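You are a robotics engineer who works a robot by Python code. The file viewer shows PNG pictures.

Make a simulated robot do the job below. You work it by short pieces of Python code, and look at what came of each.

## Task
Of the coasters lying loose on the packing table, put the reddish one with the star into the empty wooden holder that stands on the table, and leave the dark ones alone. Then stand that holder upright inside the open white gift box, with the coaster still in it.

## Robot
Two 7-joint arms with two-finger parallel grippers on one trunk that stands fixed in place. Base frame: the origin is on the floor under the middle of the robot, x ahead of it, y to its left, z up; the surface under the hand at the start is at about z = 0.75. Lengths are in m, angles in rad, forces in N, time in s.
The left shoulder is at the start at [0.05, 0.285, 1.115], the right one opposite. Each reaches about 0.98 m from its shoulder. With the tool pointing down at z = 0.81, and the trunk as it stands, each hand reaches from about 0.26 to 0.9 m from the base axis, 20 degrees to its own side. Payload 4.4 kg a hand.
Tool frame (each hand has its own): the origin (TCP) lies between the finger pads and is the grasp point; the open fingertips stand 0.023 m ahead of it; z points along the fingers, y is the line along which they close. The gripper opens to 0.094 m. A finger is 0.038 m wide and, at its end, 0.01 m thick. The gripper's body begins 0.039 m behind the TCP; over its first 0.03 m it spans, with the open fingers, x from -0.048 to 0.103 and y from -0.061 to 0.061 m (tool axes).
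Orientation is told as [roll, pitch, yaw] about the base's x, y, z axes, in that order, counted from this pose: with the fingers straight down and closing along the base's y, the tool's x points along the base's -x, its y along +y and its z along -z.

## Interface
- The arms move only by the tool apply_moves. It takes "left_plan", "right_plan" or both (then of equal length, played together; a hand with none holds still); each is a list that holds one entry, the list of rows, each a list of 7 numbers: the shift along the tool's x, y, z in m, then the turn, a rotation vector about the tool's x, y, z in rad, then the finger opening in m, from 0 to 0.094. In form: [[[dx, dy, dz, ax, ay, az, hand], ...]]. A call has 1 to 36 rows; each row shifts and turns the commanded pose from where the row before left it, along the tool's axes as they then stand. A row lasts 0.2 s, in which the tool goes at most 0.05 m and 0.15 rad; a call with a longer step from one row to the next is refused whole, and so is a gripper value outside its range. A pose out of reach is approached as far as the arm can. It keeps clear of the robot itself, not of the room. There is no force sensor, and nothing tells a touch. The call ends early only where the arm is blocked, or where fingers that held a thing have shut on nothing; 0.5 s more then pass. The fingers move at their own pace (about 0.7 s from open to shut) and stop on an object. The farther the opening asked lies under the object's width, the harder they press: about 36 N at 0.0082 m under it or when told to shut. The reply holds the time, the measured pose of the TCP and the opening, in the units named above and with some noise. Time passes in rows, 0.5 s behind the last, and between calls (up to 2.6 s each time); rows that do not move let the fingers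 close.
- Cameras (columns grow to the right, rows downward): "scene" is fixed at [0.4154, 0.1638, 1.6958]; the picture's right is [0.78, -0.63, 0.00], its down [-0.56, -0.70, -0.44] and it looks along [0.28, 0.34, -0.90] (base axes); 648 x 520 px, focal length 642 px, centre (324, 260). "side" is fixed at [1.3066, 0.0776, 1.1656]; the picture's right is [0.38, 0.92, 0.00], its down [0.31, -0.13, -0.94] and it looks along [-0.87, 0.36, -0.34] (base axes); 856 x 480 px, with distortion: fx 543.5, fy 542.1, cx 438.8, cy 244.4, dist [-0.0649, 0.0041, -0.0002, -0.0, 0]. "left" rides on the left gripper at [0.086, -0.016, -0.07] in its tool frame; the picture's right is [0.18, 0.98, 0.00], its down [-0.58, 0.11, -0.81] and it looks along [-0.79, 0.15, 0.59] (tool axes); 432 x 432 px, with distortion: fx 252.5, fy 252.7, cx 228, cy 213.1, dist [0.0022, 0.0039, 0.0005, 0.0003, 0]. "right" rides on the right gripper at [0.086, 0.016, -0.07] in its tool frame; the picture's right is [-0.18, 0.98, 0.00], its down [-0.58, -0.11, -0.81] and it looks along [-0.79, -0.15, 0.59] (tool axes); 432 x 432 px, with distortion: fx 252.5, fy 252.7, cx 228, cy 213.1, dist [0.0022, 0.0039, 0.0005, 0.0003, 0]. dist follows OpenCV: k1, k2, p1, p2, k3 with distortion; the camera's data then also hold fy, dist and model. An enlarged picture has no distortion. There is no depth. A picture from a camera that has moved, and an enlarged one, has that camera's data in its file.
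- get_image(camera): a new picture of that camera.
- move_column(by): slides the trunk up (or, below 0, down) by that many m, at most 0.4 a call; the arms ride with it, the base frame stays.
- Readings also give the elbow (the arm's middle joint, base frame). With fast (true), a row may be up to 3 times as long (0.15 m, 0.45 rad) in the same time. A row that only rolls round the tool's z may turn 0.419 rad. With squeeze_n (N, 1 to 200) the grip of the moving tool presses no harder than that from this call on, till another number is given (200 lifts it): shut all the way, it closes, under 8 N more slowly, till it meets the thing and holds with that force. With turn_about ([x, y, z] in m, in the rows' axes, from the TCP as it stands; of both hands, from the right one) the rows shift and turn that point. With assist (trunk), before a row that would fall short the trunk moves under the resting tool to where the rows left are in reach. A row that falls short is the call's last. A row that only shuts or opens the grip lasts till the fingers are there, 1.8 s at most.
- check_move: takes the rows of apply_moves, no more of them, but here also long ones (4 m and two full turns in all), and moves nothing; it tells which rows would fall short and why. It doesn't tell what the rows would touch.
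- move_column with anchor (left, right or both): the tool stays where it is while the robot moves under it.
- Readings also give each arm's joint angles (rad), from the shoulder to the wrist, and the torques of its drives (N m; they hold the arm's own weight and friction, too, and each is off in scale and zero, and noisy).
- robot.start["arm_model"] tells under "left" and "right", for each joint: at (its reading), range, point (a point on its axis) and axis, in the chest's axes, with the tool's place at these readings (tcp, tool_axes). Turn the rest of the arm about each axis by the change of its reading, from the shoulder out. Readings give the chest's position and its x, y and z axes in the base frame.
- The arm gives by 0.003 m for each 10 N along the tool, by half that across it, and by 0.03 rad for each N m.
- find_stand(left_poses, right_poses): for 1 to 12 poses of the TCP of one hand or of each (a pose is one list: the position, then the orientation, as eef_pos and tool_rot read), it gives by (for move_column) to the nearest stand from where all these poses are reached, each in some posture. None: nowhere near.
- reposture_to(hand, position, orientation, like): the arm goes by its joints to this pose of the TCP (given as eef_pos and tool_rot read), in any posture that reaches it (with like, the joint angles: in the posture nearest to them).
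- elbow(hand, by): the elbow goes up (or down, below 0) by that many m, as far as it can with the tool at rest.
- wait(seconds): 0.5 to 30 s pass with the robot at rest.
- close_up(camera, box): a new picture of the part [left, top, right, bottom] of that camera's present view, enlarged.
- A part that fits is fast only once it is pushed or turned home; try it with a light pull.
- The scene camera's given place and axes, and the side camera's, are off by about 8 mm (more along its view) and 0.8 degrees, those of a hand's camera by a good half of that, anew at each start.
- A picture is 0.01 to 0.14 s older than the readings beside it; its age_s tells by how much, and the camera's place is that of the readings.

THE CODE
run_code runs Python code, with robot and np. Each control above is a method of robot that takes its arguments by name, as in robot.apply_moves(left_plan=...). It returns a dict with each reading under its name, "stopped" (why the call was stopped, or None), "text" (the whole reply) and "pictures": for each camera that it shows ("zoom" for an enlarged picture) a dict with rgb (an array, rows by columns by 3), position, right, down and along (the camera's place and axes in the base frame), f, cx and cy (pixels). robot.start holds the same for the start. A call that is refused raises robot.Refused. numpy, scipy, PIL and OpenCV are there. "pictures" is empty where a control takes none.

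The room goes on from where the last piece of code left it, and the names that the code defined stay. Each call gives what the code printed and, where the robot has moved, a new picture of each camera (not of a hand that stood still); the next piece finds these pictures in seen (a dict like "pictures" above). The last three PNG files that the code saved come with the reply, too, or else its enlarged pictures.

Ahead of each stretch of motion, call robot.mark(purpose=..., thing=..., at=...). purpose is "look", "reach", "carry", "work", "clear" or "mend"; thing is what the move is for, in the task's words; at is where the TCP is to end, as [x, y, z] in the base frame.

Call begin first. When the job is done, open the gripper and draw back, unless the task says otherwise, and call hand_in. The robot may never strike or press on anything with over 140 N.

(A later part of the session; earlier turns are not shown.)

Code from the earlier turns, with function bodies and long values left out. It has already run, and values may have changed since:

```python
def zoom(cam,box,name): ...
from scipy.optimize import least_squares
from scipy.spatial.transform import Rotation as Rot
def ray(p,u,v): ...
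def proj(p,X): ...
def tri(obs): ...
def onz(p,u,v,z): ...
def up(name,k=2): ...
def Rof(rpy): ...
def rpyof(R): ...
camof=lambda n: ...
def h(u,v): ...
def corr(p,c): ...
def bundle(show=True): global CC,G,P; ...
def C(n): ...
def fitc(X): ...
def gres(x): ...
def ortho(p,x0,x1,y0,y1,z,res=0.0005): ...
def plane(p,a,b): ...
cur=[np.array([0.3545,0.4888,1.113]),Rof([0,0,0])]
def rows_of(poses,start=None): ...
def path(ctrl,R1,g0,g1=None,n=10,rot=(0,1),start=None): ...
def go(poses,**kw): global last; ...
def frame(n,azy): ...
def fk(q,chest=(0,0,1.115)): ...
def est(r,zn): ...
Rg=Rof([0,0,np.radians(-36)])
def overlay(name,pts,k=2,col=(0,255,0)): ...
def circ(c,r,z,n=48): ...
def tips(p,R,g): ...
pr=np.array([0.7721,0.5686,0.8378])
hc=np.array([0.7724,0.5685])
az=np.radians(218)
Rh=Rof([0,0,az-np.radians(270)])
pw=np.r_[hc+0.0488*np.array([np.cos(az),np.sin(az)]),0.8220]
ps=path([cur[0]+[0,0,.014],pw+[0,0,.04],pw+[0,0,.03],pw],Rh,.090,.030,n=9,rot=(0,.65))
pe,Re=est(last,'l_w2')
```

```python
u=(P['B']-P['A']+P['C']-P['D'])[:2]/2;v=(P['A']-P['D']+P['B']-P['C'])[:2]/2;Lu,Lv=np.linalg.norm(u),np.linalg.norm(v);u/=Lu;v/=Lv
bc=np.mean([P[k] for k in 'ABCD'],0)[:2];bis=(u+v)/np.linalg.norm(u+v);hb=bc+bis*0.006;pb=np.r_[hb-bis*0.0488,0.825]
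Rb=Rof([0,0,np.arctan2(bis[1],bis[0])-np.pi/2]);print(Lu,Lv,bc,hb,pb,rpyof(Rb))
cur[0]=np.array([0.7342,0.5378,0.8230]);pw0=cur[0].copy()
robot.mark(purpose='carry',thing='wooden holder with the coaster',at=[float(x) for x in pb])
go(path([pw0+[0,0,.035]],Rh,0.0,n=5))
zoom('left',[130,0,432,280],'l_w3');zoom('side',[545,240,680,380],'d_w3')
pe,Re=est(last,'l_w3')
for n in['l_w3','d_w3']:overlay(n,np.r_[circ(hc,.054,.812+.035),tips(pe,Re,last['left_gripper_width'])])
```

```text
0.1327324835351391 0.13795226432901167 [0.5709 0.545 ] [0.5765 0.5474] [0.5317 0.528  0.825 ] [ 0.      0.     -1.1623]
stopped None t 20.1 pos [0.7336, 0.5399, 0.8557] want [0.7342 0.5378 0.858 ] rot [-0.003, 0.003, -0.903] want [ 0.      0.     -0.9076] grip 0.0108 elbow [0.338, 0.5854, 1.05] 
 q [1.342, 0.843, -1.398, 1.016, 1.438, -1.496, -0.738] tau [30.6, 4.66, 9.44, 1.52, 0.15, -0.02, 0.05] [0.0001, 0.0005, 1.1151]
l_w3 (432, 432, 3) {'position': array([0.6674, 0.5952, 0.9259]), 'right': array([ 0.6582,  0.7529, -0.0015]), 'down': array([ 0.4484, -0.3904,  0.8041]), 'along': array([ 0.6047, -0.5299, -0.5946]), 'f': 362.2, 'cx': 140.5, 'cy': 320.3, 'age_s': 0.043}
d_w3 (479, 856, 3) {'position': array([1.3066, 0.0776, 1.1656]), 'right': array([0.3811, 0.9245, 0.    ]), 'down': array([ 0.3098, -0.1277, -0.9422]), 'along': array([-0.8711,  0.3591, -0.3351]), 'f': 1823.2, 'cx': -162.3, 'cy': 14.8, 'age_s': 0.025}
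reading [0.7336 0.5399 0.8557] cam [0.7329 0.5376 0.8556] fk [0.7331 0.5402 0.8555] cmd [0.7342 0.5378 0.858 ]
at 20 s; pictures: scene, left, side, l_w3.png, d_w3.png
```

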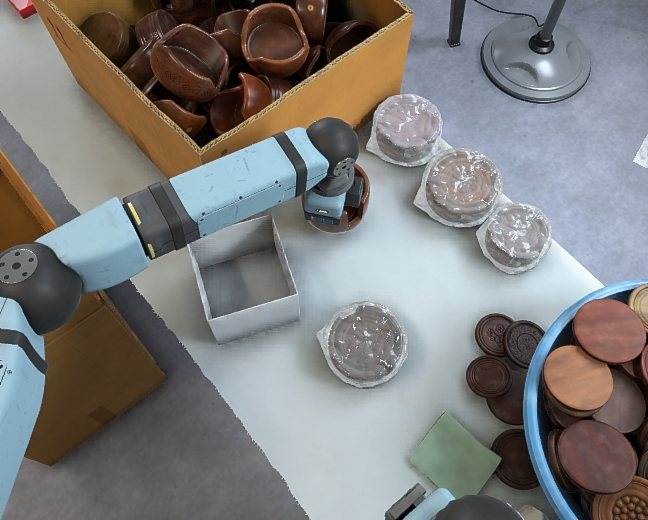

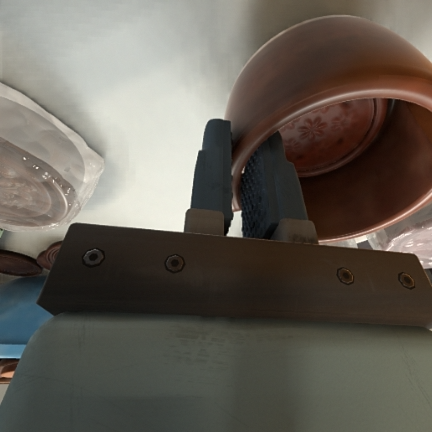

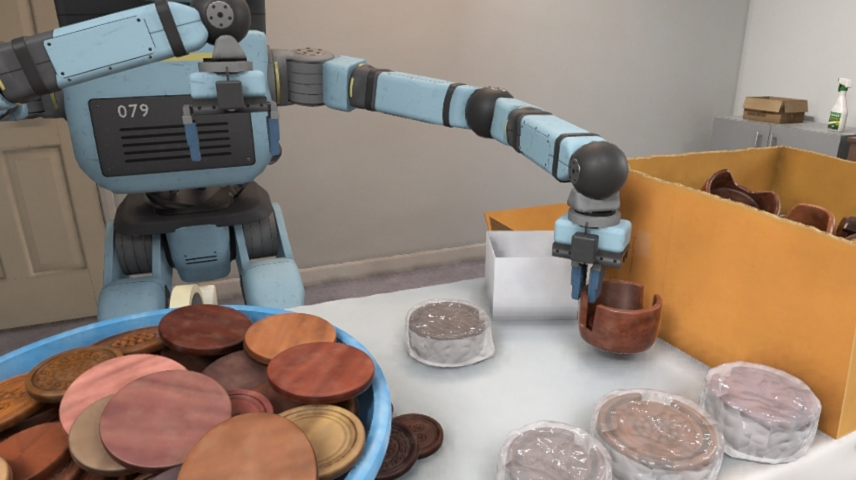

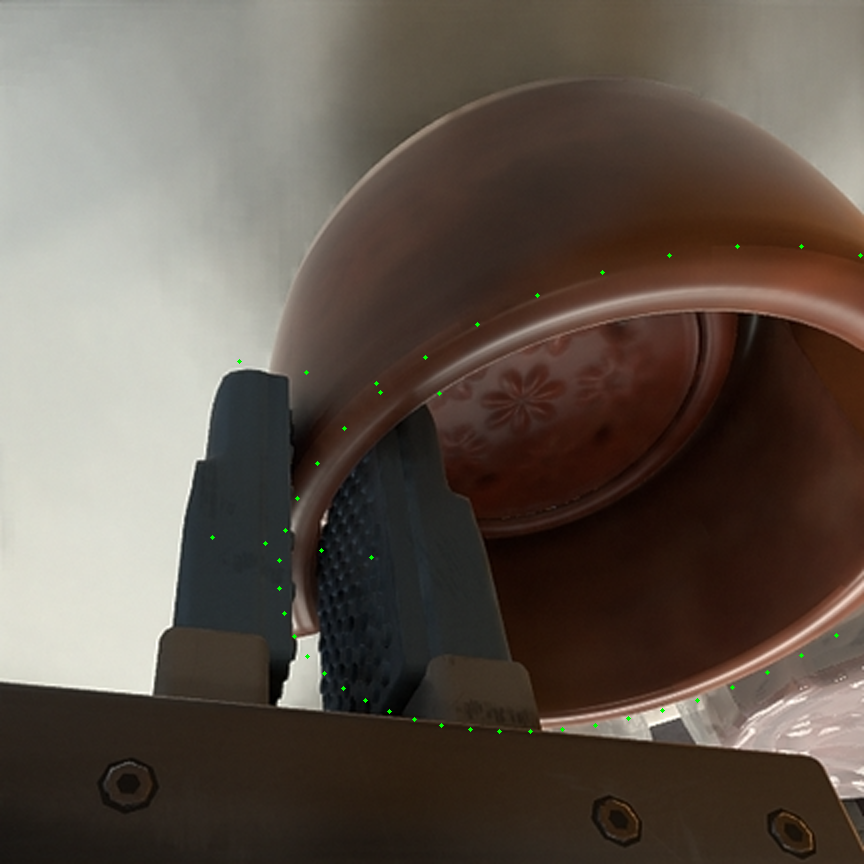

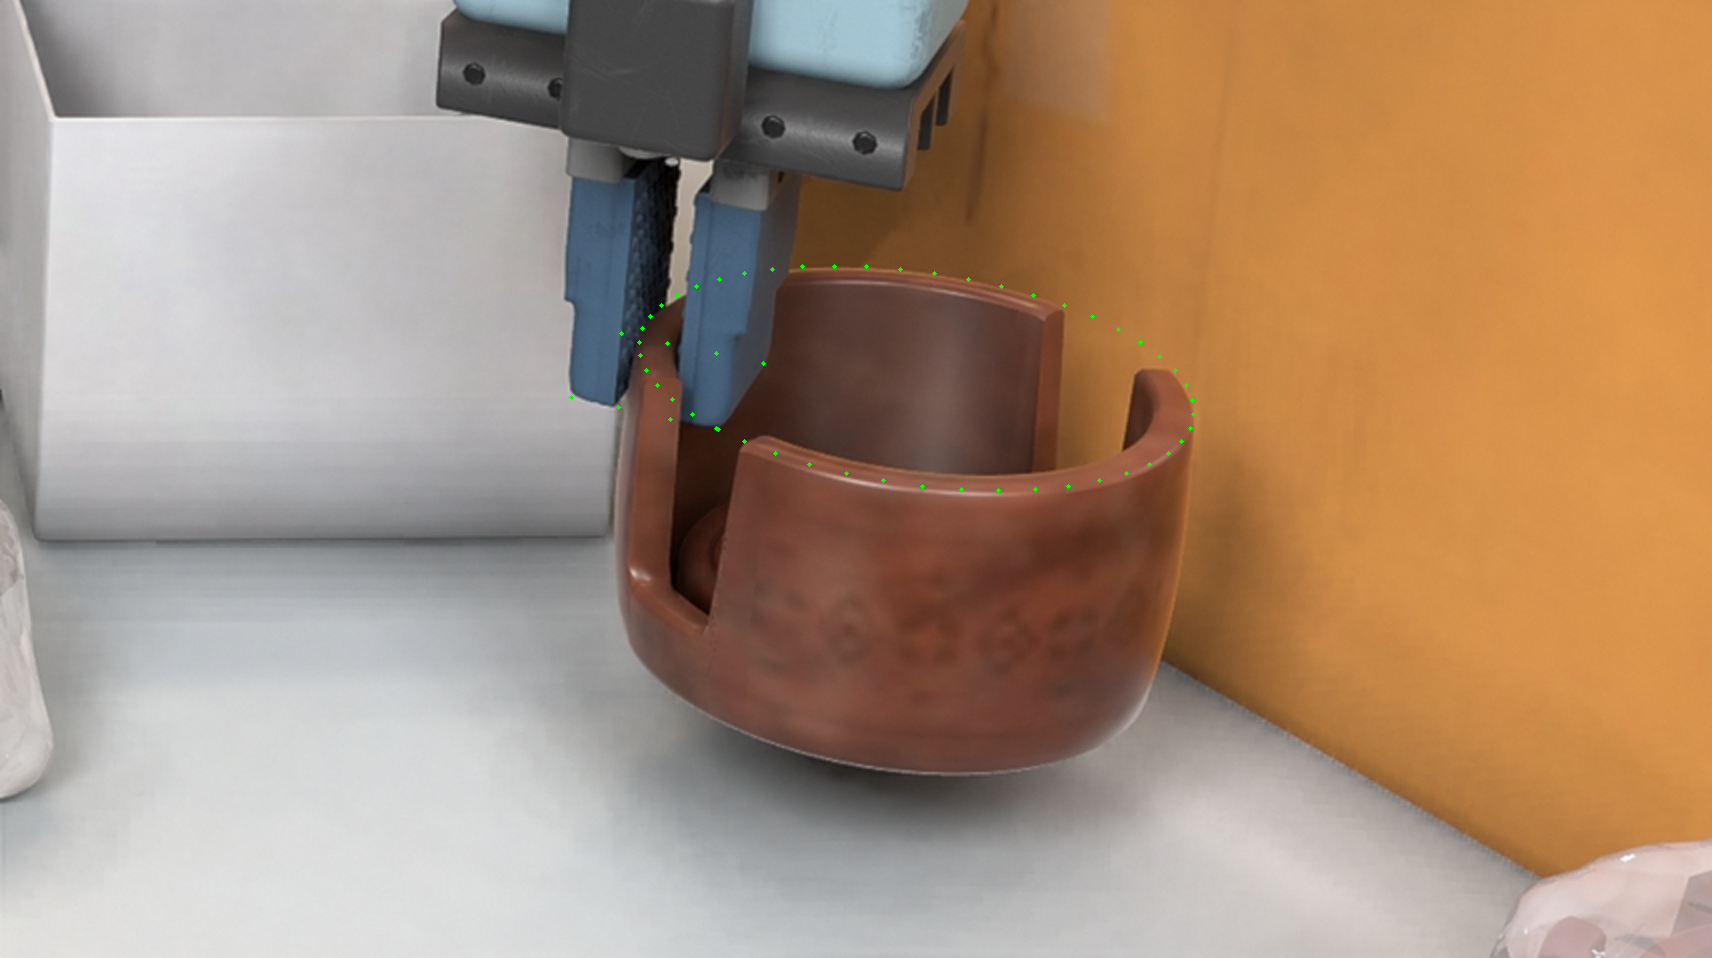

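```python
cur[0]=np.array([0.7335,0.5390,0.8560]);pa=np.r_[pb[:2],0.942]
ps=path([cur[0]+[0,0,.15],np.array([.66,.525,.99]),np.r_[pb[:2],1.0],pa],Rb,0.0,n=17,rot=(.4,.95))
for p,R,g in ps:
    c=p+R@[0,.049,.072];cam=p+R@[.11,-.004,-.07]
    print(p,'bottom over rim %.3f'%(c[2]-.86),'gap to box %.3f'%(np.linalg.norm(np.maximum(np.abs([(c[:2]-bc)@u,(c[:2]-bc)@v])-[Lu/2,Lv/2],0))-.056),'cam',cam)
go(ps)
zoom('left',[60,0,432,280],'l_b1');zoom('side',[465,150,605,290],'d_b1');zoom('scene',[165,180,325,350],'s_b1')
pe,Re=est(last,'l_b1')
BX=np.array([P[k] for k in['A','B','C','D','Cb','Db']])
for n in['l_b1','d_b1','s_b1']:overlay(n,np.r_[circ(hb,.054,pe[2]-.011),BX,tips(pe,Re,last['left_gripper_width'])])
```

```text
[0.7335 0.539  0.8586] bottom over rim -0.073 gap to box 0.059 cam [0.6626 0.6232 0.9286]
[0.7334 0.539  0.8664] bottom over rim -0.066 gap to box 0.059 cam [0.6625 0.6232 0.9364]
[0.7328 0.5389 0.8791] bottom over rim -0.053 gap to box 0.059 cam [0.6619 0.6231 0.9491]
[0.731  0.5386 0.8962] bottom over rim -0.036 gap to box 0.057 cam [0.6601 0.6228 0.9662]
[0.7268 0.5379 0.9169] bottom over rim -0.015 gap to box 0.053 cam [0.6559 0.6221 0.9869]
[0.7181 0.5367 0.9394] bottom over rim 0.007 gap to box 0.044 cam [0.6472 0.6209 1.0094]
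[0.7021 0.5349 0.9605] bottom over rim 0.028 gap to box 0.029 cam [0.6313 0.6191 1.0305]
[0.6789 0.5327 0.9757] bottom over rim 0.044 gap to box 0.008 cam [0.6101 0.6187 1.0457]
[0.6516 0.5308 0.9838] bottom over rim 0.052 gap to box -0.014 cam [0.5866 0.6196 1.0538]
[0.6238 0.5294 0.9864] bottom over rim 0.054 gap to box -0.038 cam [0.5626 0.6209 1.0564]
[0.5973 0.5285 0.9851] bottom over rim 0.053 gap to box -0.056 cam [0.5397 0.6223 1.0551]
[0.5735 0.528  0.9806] bottom over rim 0.049 gap to box -0.056 cam [0.5194 0.6239 1.0506]
[0.5538 0.5279 0.9731] bottom over rim 0.041 gap to box -0.056 cam [0.5027 0.6254 1.0431]
[0.54   0.5279 0.963 ] bottom over rim 0.031 gap to box -0.056 cam [0.4915 0.6267 1.033 ]
[0.5334 0.528  0.9522] bottom over rim 0.020 gap to box -0.056 cam [0.486  0.6274 1.0222]
[0.5318 0.528  0.9446] bottom over rim 0.013 gap to box -0.056 cam [0.4844 0.6274 1.0146]
[0.5317 0.528  0.942 ] bottom over rim 0.010 gap to box -0.056 cam [0.4843 0.6274 1.012 ]
stopped None t 23.9 pos [0.5338, 0.5291, 0.9419] want [0.5317 0.528  0.942 ] rot [0.001, 0.001, -1.162] want [ 0.      0.     -1.1623] grip 0.0108 elbow [0.1669, 0.6899, 1.0944] 
 q [1.372, 1.335, -1.361, 1.799, 1.529, -1.595, -0.703] tau [18.74, 5.28, 11.44, 1.08, -0.09, 0.04, 0.08] [0.0001, 0.0004, 1.1146]
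l_b1 (432, 432, 3) {'position': array([0.4848, 0.6009, 1.0114]), 'right': array([ 0.8285,  0.56  , -0.0017]), 'down': array([ 0.3321, -0.4889,  0.8066]), 'along': array([ 0.4509, -0.6688, -0.591 ]), 'f': 294.1, 'cx': 195.2, 'cy': 264.7, 'age_s': 0.031}
d_b1 (479, 856, 3) {'position': array([1.3066, 0.0776, 1.1656]), 'right': array([0.3811, 0.9245, 0.    ]), 'down': array([ 0.3098, -0.1277, -0.9422]), 'along': array([-0.8711,  0.3591, -0.3351]), 'f': 1841.2, 'cx': 99.6, 'cy': 323.1, 'age_s': 0.047}
s_b1 (520, 648, 3) {'position': array([0.4154, 0.1638, 1.6958]), 'right': array([ 0.7791, -0.6269,  0.    ]), 'down': array([-0.5626, -0.6992, -0.441 ]), 'along': array([ 0.2765,  0.3436, -0.8975]), 'f': 1965.2, 'cx': 565.6, 'cy': 244.7, 'age_s': 0.038}
reading [0.5338 0.5291 0.9419] cam [0.5337 0.5284 0.9413] fk [0.5335 0.5296 0.9437] cmd [0.5317 0.528  0.942 ]
at 24 s; pictures: scene, left, side, l_b1.png, d_b1.png, s_b1.png
```

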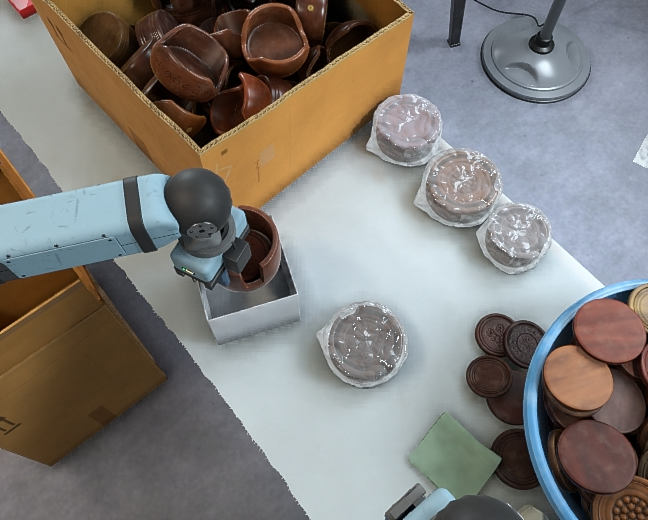

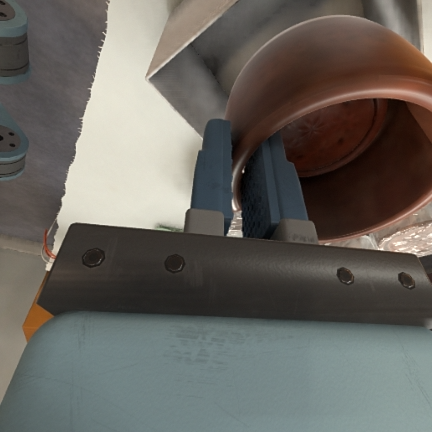

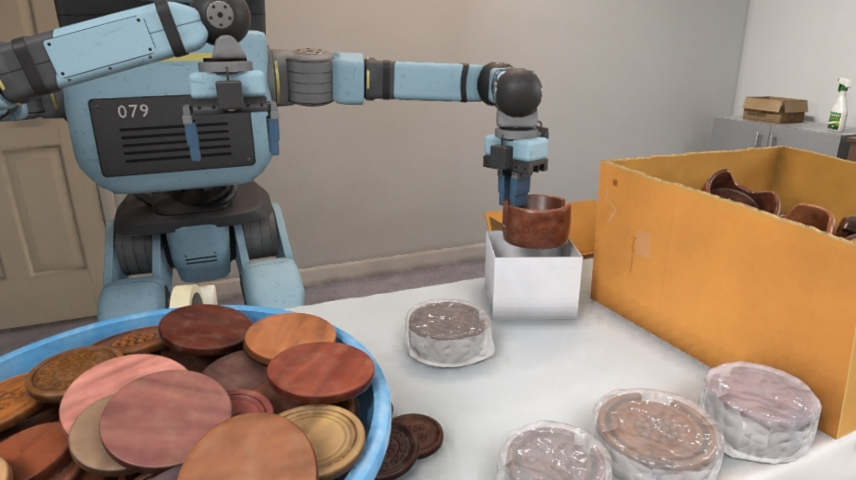

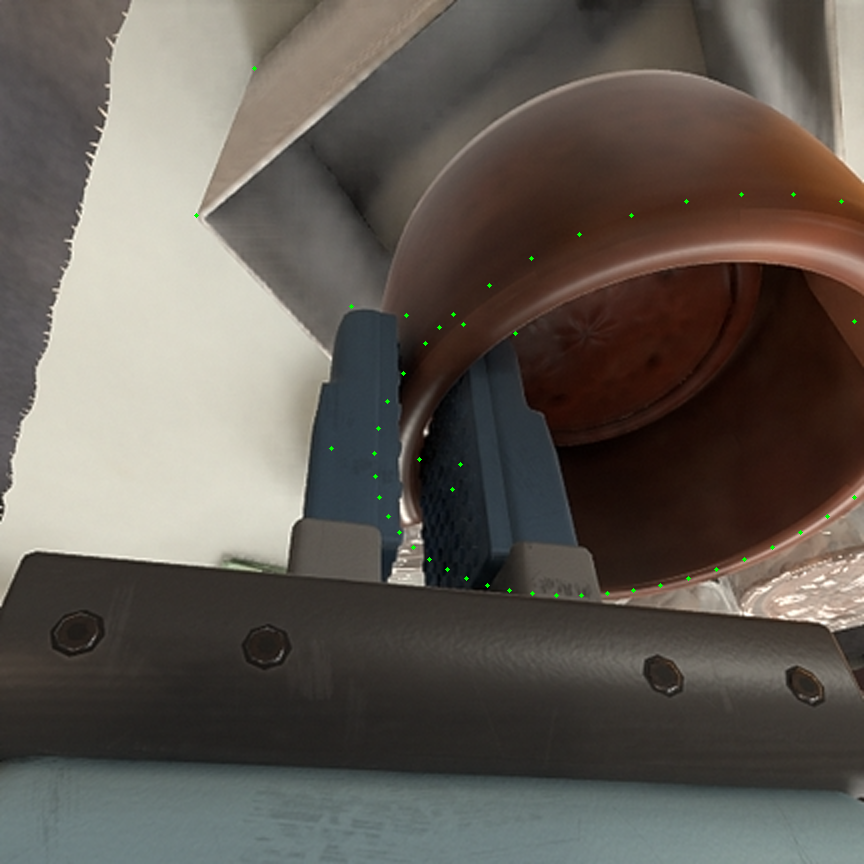

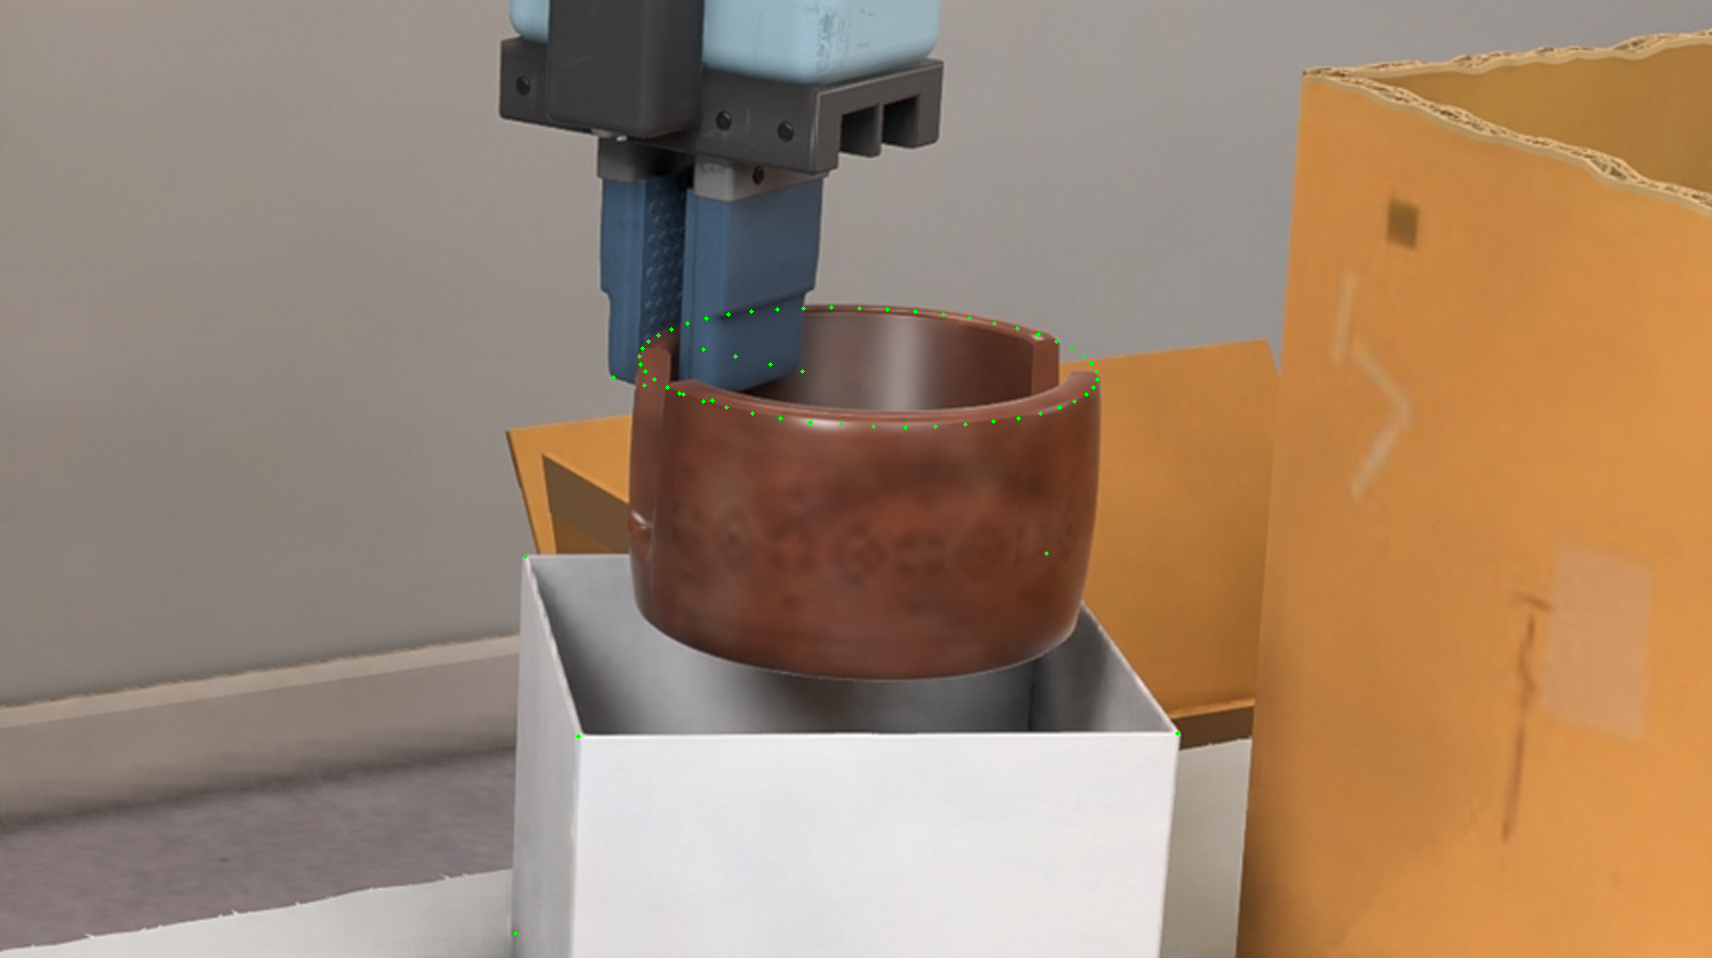

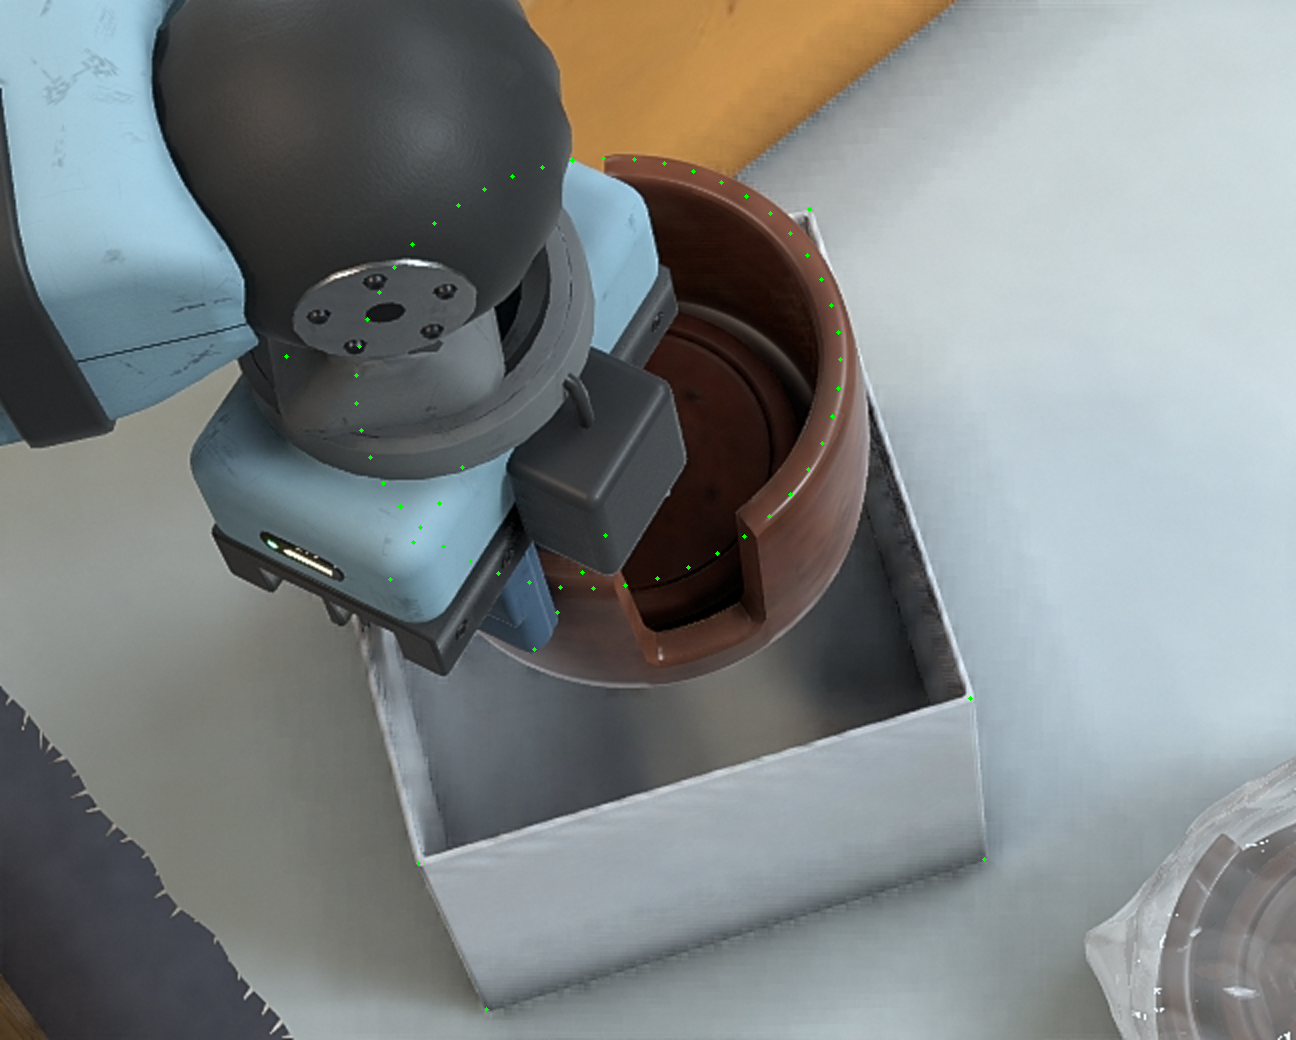

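```python
X=np.array([onz(C('s_b1'),a/2,b/2,pe[2]-.011) for a,b in[(605,156),(680,160),(760,195),(830,280),(858,380),(835,470),(760,533)]])[:,:2]
o=least_squares(lambda c:np.linalg.norm(X-c,axis=1)-.054,hb);hn=o.x;print('holder now',hn,hn-hb,o.fun,'in tool',Re.T@(np.r_[hn,pe[2]]-pe))
def clear(d,g):
    c=hn+d-bc;hu,hv=Lu/2-.002,Lv/2-.002
    F=np.array([(pe+Rb@[i*.021,-(g/2+.0145),0])[:2]+d-bc for i in(-1,1)])
    return np.array([hu-c@u-.0558,hv-c@v-.0558,hu+(F@u).min(),hv+(F@v).min()])
c0=clear(np.zeros(2),.015);dd=u*(c0[0]-c0[2])/2+v*(c0[1]-c0[3])/2;print(c0,dd,clear(dd,.011),clear(dd,.017))
```

```text
holder now [0.5794 0.545 ] [ 0.003  -0.0024] [ 0.0007  0.0007 -0.0003 -0.0018  0.0004  0.0021 -0.0008] in tool [-0.0036  0.0483  0.    ]
[0.0007 0.0081 0.0051 0.0079] [-0.0021  0.0009] [0.0029 0.008  0.0043 0.0094] [0.0029 0.008  0.0022 0.0073]
at 24 s; pictures: none, as the robot has not moved
```

```python
hn=np.array([0.5795,0.5456]);off=Re.T@(np.r_[hn,pe[2]]-pe)
def clear2(p,R,g):
    c=(p+R@off)[:2]-bc;hu,hv=Lu/2-.002,Lv/2-.002
    F=np.array([(p+R@[i*.021,-(g/2+.0145),0])[:2]-bc for i in(-1,1)])
    return np.array([hu-c@u-.0558,hv-c@v-.0558,hu+(F@u).min(),hv+(F@v).min()])
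best=None
for da in range(0,13):
    R=Rot.from_euler('z',da,degrees=True).as_matrix()@Rb;c0=clear2(pe,R,.014);p=pe+np.r_[u*(c0[0]-c0[2])/2+v*(c0[1]-c0[3])/2,0];m=clear2(p,R,.014).min()
    if best is None or m>best[0]:best=(m,da,p,R)
print(best[:3]);_,_,pq,Rq=best
cur[0]=np.array([0.5335,0.5290,0.9422])
robot.mark(purpose='carry',thing='wooden holder with the coaster',at=[float(pq[0]),float(pq[1]),0.824])
ps=[]
for k in range(1,14):
    s=.5-.5*np.cos(np.pi*k/13);w=.5-.5*np.cos(np.pi*min(k/4,1))
    ps.append((np.r_[cur[0][:2]+(pq[:2]-cur[0][:2])*w,cur[0][2]+(0.838-cur[0][2])*s],Rot.from_euler('z',best[1]*w,degrees=True).as_matrix()@Rb,0.0))
go(ps)
zoom('left',[0,0,432,300],'l_b2');zoom('side',[465,180,605,325],'d_b2');zoom('scene',[165,195,325,355],'s_b2')
pe,Re=est(last,'l_b2');print(clear2(pe,Re,.011),clear2(pe,Re,.018))
for n in['l_b2','d_b2','s_b2']:overlay(n,np.r_[BX])
```

```text
(np.float64(0.005643168024477015), 8, array([0.5325, 0.5264, 0.9423]))
stopped None t 26.7 pos [0.5321, 0.5249, 0.8381] want [0.5325 0.5264 0.838 ] rot [-0.002, -0.005, -1.03] want [ 0.      0.     -1.0227] grip 0.0108 elbow [0.17, 0.685, 1.0753] 
 q [1.239, 1.309, -1.454, 1.77, 1.449, -1.386, -0.56] tau [17.83, 6.93, 11.13, 1.32, -0.08, 0.13, 0.02] [0.0002, 0.0007, 1.1147]
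l_b2 (432, 432, 3) {'position': array([0.4724, 0.592 , 0.9077]), 'right': array([ 0.746 ,  0.6661, -0.0018]), 'down': array([ 0.3939, -0.439 ,  0.8075]), 'along': array([ 0.537 , -0.603 , -0.5899]), 'f': 253.5, 'cx': 228.0, 'cy': 228.1, 'age_s': 0.022}
d_b2 (479, 856, 3) {'position': array([1.3066, 0.0776, 1.1656]), 'right': array([0.3811, 0.9245, 0.    ]), 'down': array([ 0.3098, -0.1277, -0.9422]), 'along': array([-0.8711,  0.3591, -0.3351]), 'f': 1778.5, 'cx': 110.9, 'cy': 212.5, 'age_s': 0.038}
s_b2 (520, 648, 3) {'position': array([0.4154, 0.1638, 1.6958]), 'right': array([ 0.7791, -0.6269,  0.    ]), 'down': array([-0.5626, -0.6992, -0.441 ]), 'along': array([ 0.2765,  0.3436, -0.8975]), 'f': 2088.0, 'cx': 580.8, 'cy': 211.2, 'age_s': 0.029}
reading [0.5321 0.5249 0.8381] cam [0.5305 0.5261 0.8381] fk [0.5315 0.5256 0.8384] cmd [0.5325 0.5264 0.838 ]
[0.0062 0.0071 0.0059 0.0056] [0.0062 0.0071 0.0037 0.0028]
at 27 s; pictures: scene, left, side, l_b2.png, d_b2.png, s_b2.png
```

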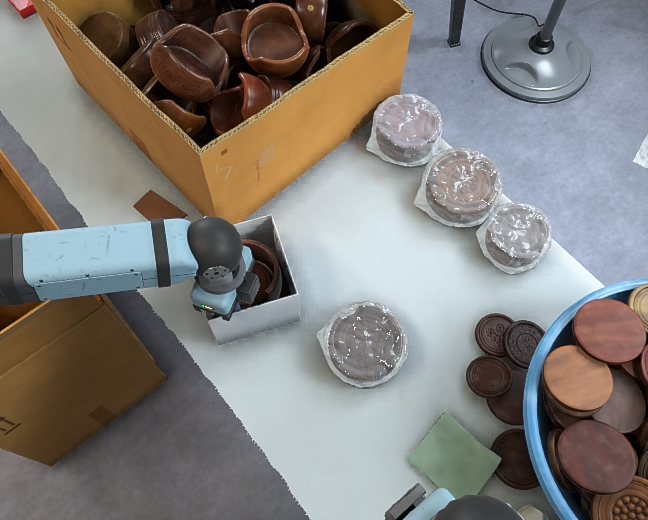

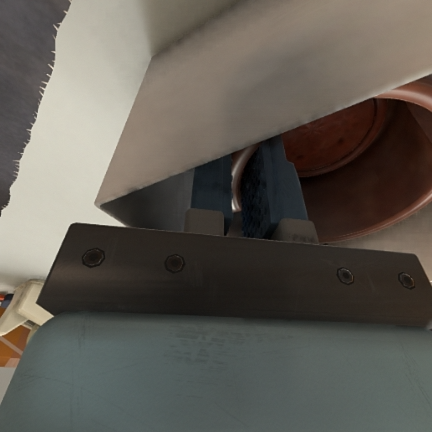

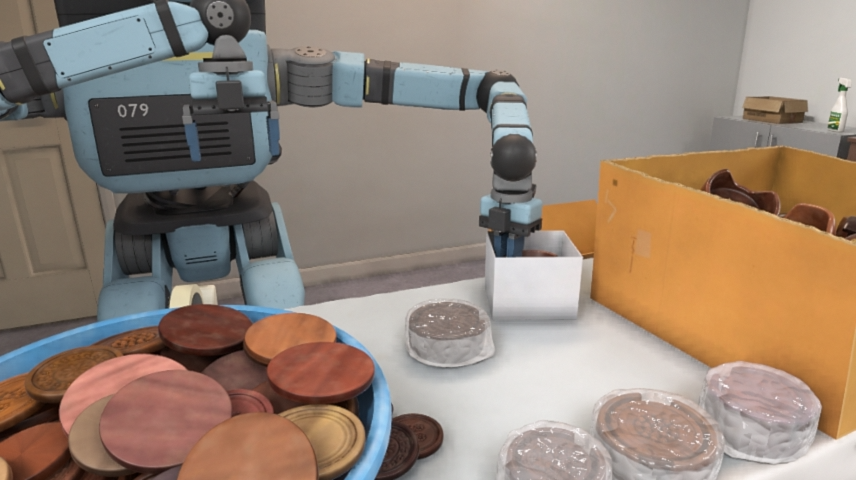

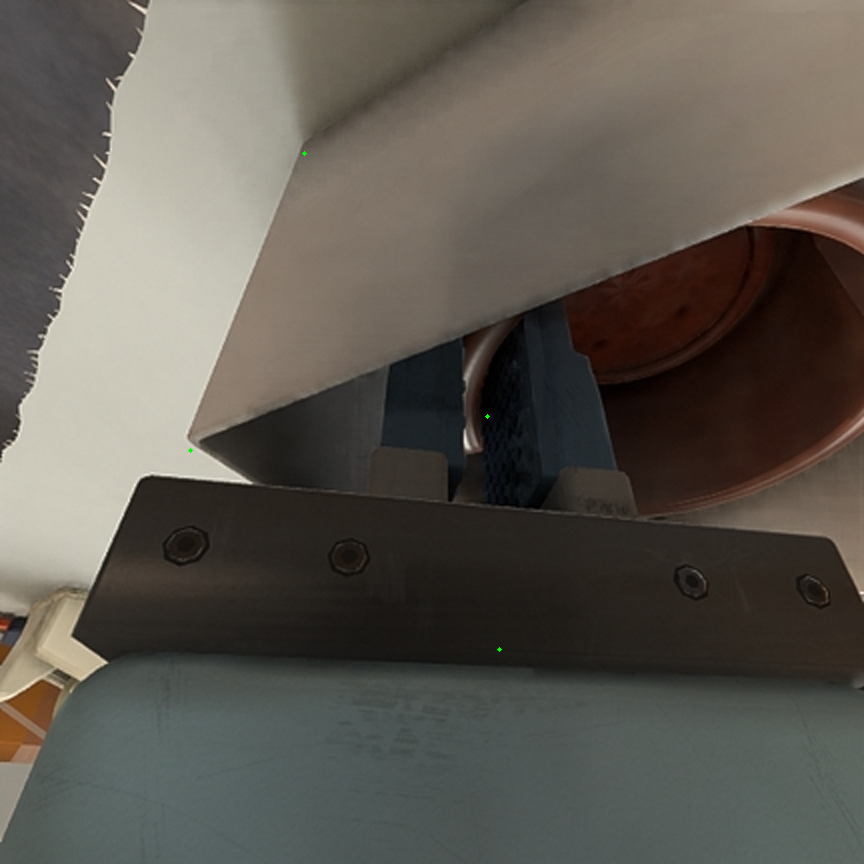

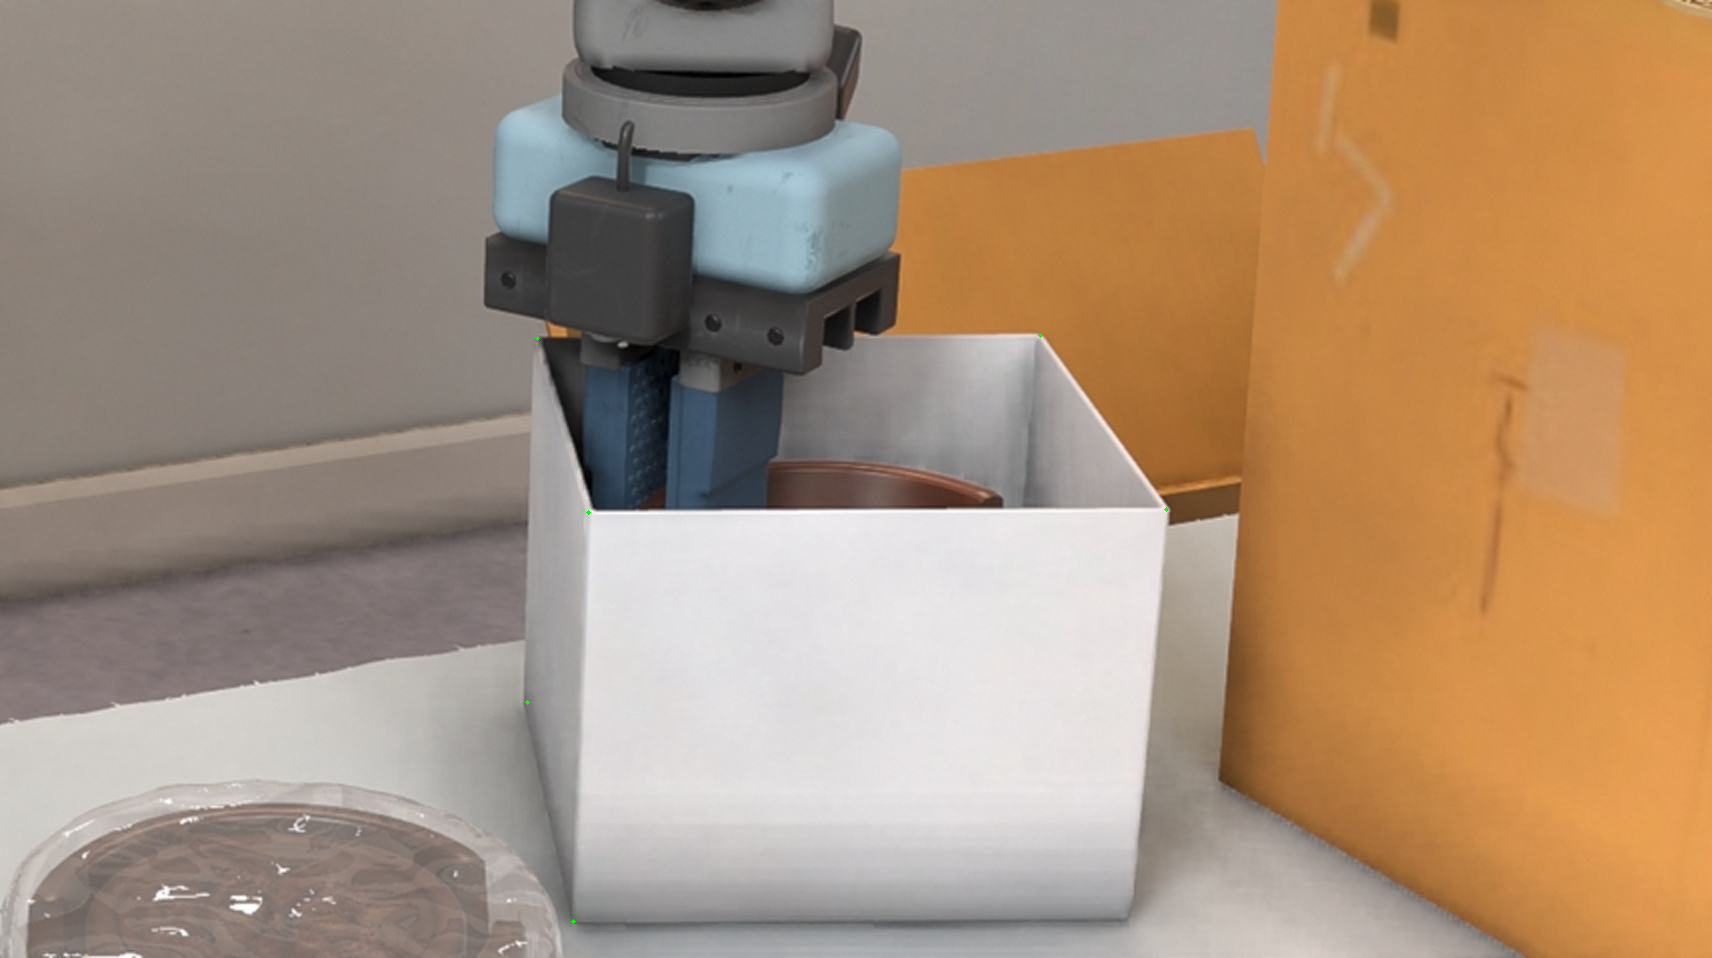

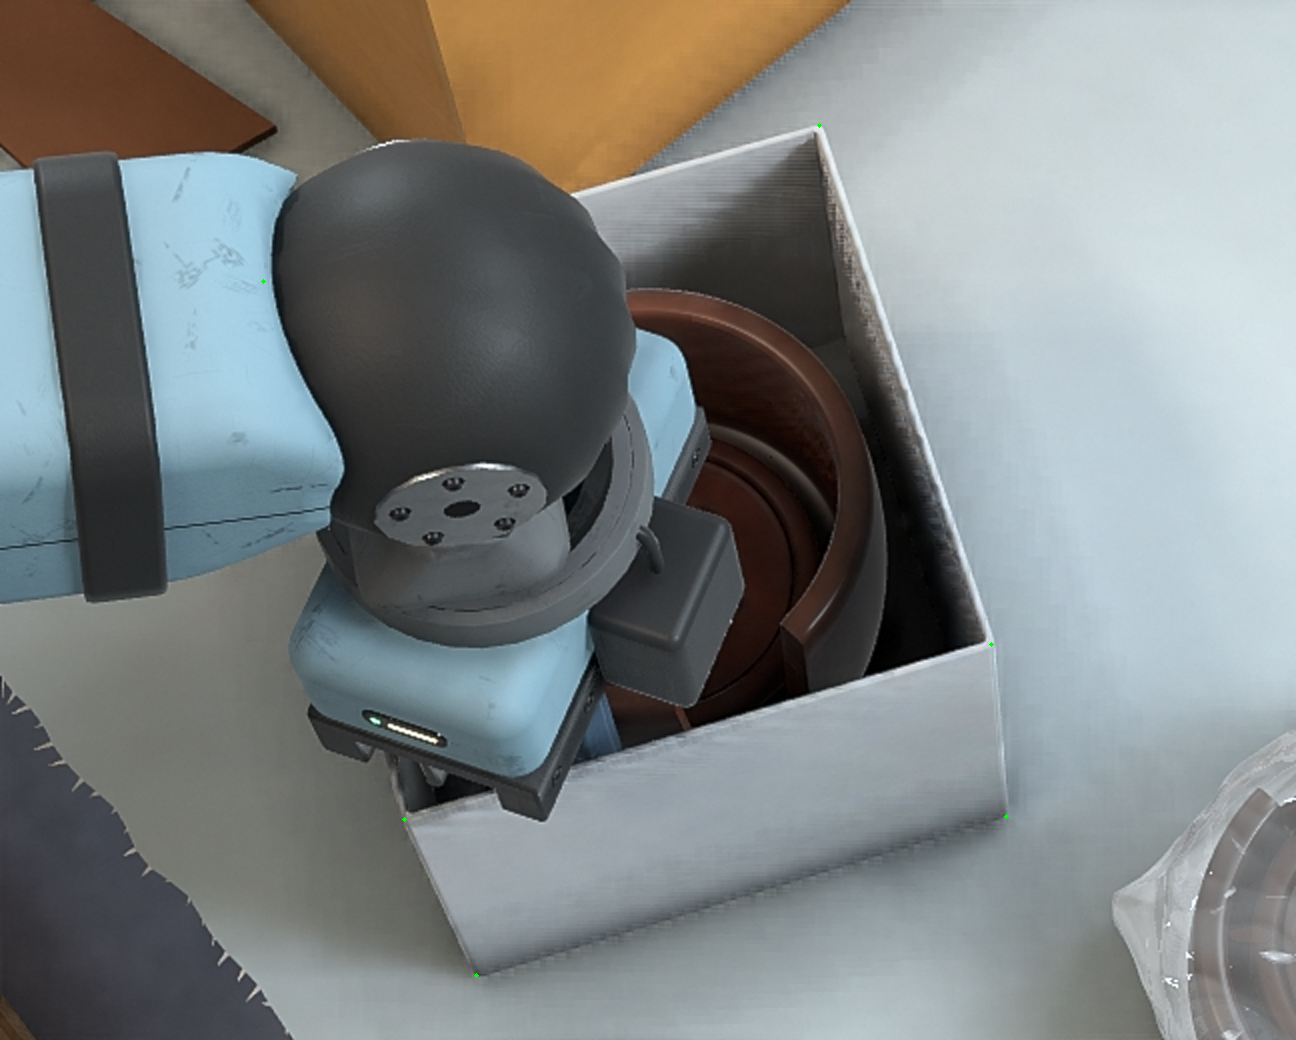

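```python
cur[0]=np.array([0.5314,0.5255,0.8382]);pf=np.array([0.5330,0.5270,0.8246])
robot.mark(purpose='carry',thing='wooden holder with the coaster',at=[float(x) for x in pf])
go(path([pf],Rq,0.0,n=4)+[(pf,Rq,0.0)])
zoom('left',[0,0,432,300],'l_b3');pe,Re=est(last,'l_b3')
if last['stopped'] is None and pe[2]<0.8275:
    robot.mark(purpose='clear',thing='wooden holder with the coaster',at=[float(x) for x in pf])
    go([(pf,Rq,0.019)])
zoom('left',[100,50,432,300],'l_b4');zoom('side',[465,180,605,325],'d_b4');zoom('scene',[165,195,325,355],'s_b4')
for n in['l_b4','d_b4','s_b4']:overlay(n,np.r_[BX])
```

```text
stopped None t 27.8 pos [0.5322, 0.5263, 0.8281] want [0.533  0.527  0.8246] rot [0.0, -0.003, -1.03] want [ 0.      0.     -1.0227] grip 0.0109 elbow [0.1737, 0.6862, 1.0739] 
 q [1.22, 1.3, -1.459, 1.756, 1.436, -1.363, -0.562] tau [16.3, 7.21, 8.54, 1.52, 0.14, 0.12, 0.07] [-0.0002, 0.0002, 1.1148]
l_b3 (432, 432, 3) {'position': array([0.4746, 0.5917, 0.8961]), 'right': array([ 0.7463,  0.6656, -0.0004]), 'down': array([ 0.3935, -0.4407,  0.8068]), 'along': array([ 0.5369, -0.6023, -0.5908]), 'f': 253.5, 'cx': 228.0, 'cy': 228.1, 'age_s': 0.052}
reading [0.5322 0.5263 0.8281] cam [0.5327 0.526  0.8264] fk [0.5332 0.5266 0.8259] cmd [0.533  0.527  0.8246]
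stopped None t 28.6 pos [0.5329, 0.526, 0.8241] want [0.533  0.527  0.8246] rot [0.0, -0.003, -1.03] want [ 0.      0.     -1.0227] grip 0.0193 elbow [0.1744, 0.6818, 1.0708] 
 q [1.216, 1.299, -1.461, 1.754, 1.435, -1.361, -0.564] tau [18.1, 8.58, 10.29, 1.42, 0.05, 0.15, 0.12] [-0.0001, 0.0003, 1.1147]
l_b4 (432, 432, 3) {'position': array([0.4743, 0.5931, 0.8941]), 'right': array([0.7469, 0.6649, 0.0002]), 'down': array([ 0.3921, -0.4407,  0.8075]), 'along': array([ 0.5369, -0.6031, -0.5898]), 'f': 329.4, 'cx': 166.8, 'cy': 265.5, 'age_s': 0.05}
d_b4 (479, 856, 3) {'position': array([1.3066, 0.0776, 1.1656]), 'right': array([0.3811, 0.9245, 0.    ]), 'down': array([ 0.3098, -0.1277, -0.9422]), 'along': array([-0.8711,  0.3591, -0.3351]), 'f': 1778.5, 'cx': 110.9, 'cy': 212.5, 'age_s': 0.032}
s_b4 (520, 648, 3) {'position': array([0.4154, 0.1638, 1.6958]), 'right': array([ 0.7791, -0.6269,  0.    ]), 'down': array([-0.5626, -0.6992, -0.441 ]), 'along': array([ 0.2765,  0.3436, -0.8975]), 'f': 2088.0, 'cx': 580.8, 'cy': 211.2, 'age_s': 0.023}
at 29 s; pictures: scene, left, side, l_b4.png, d_b4.png, s_b4.png
```

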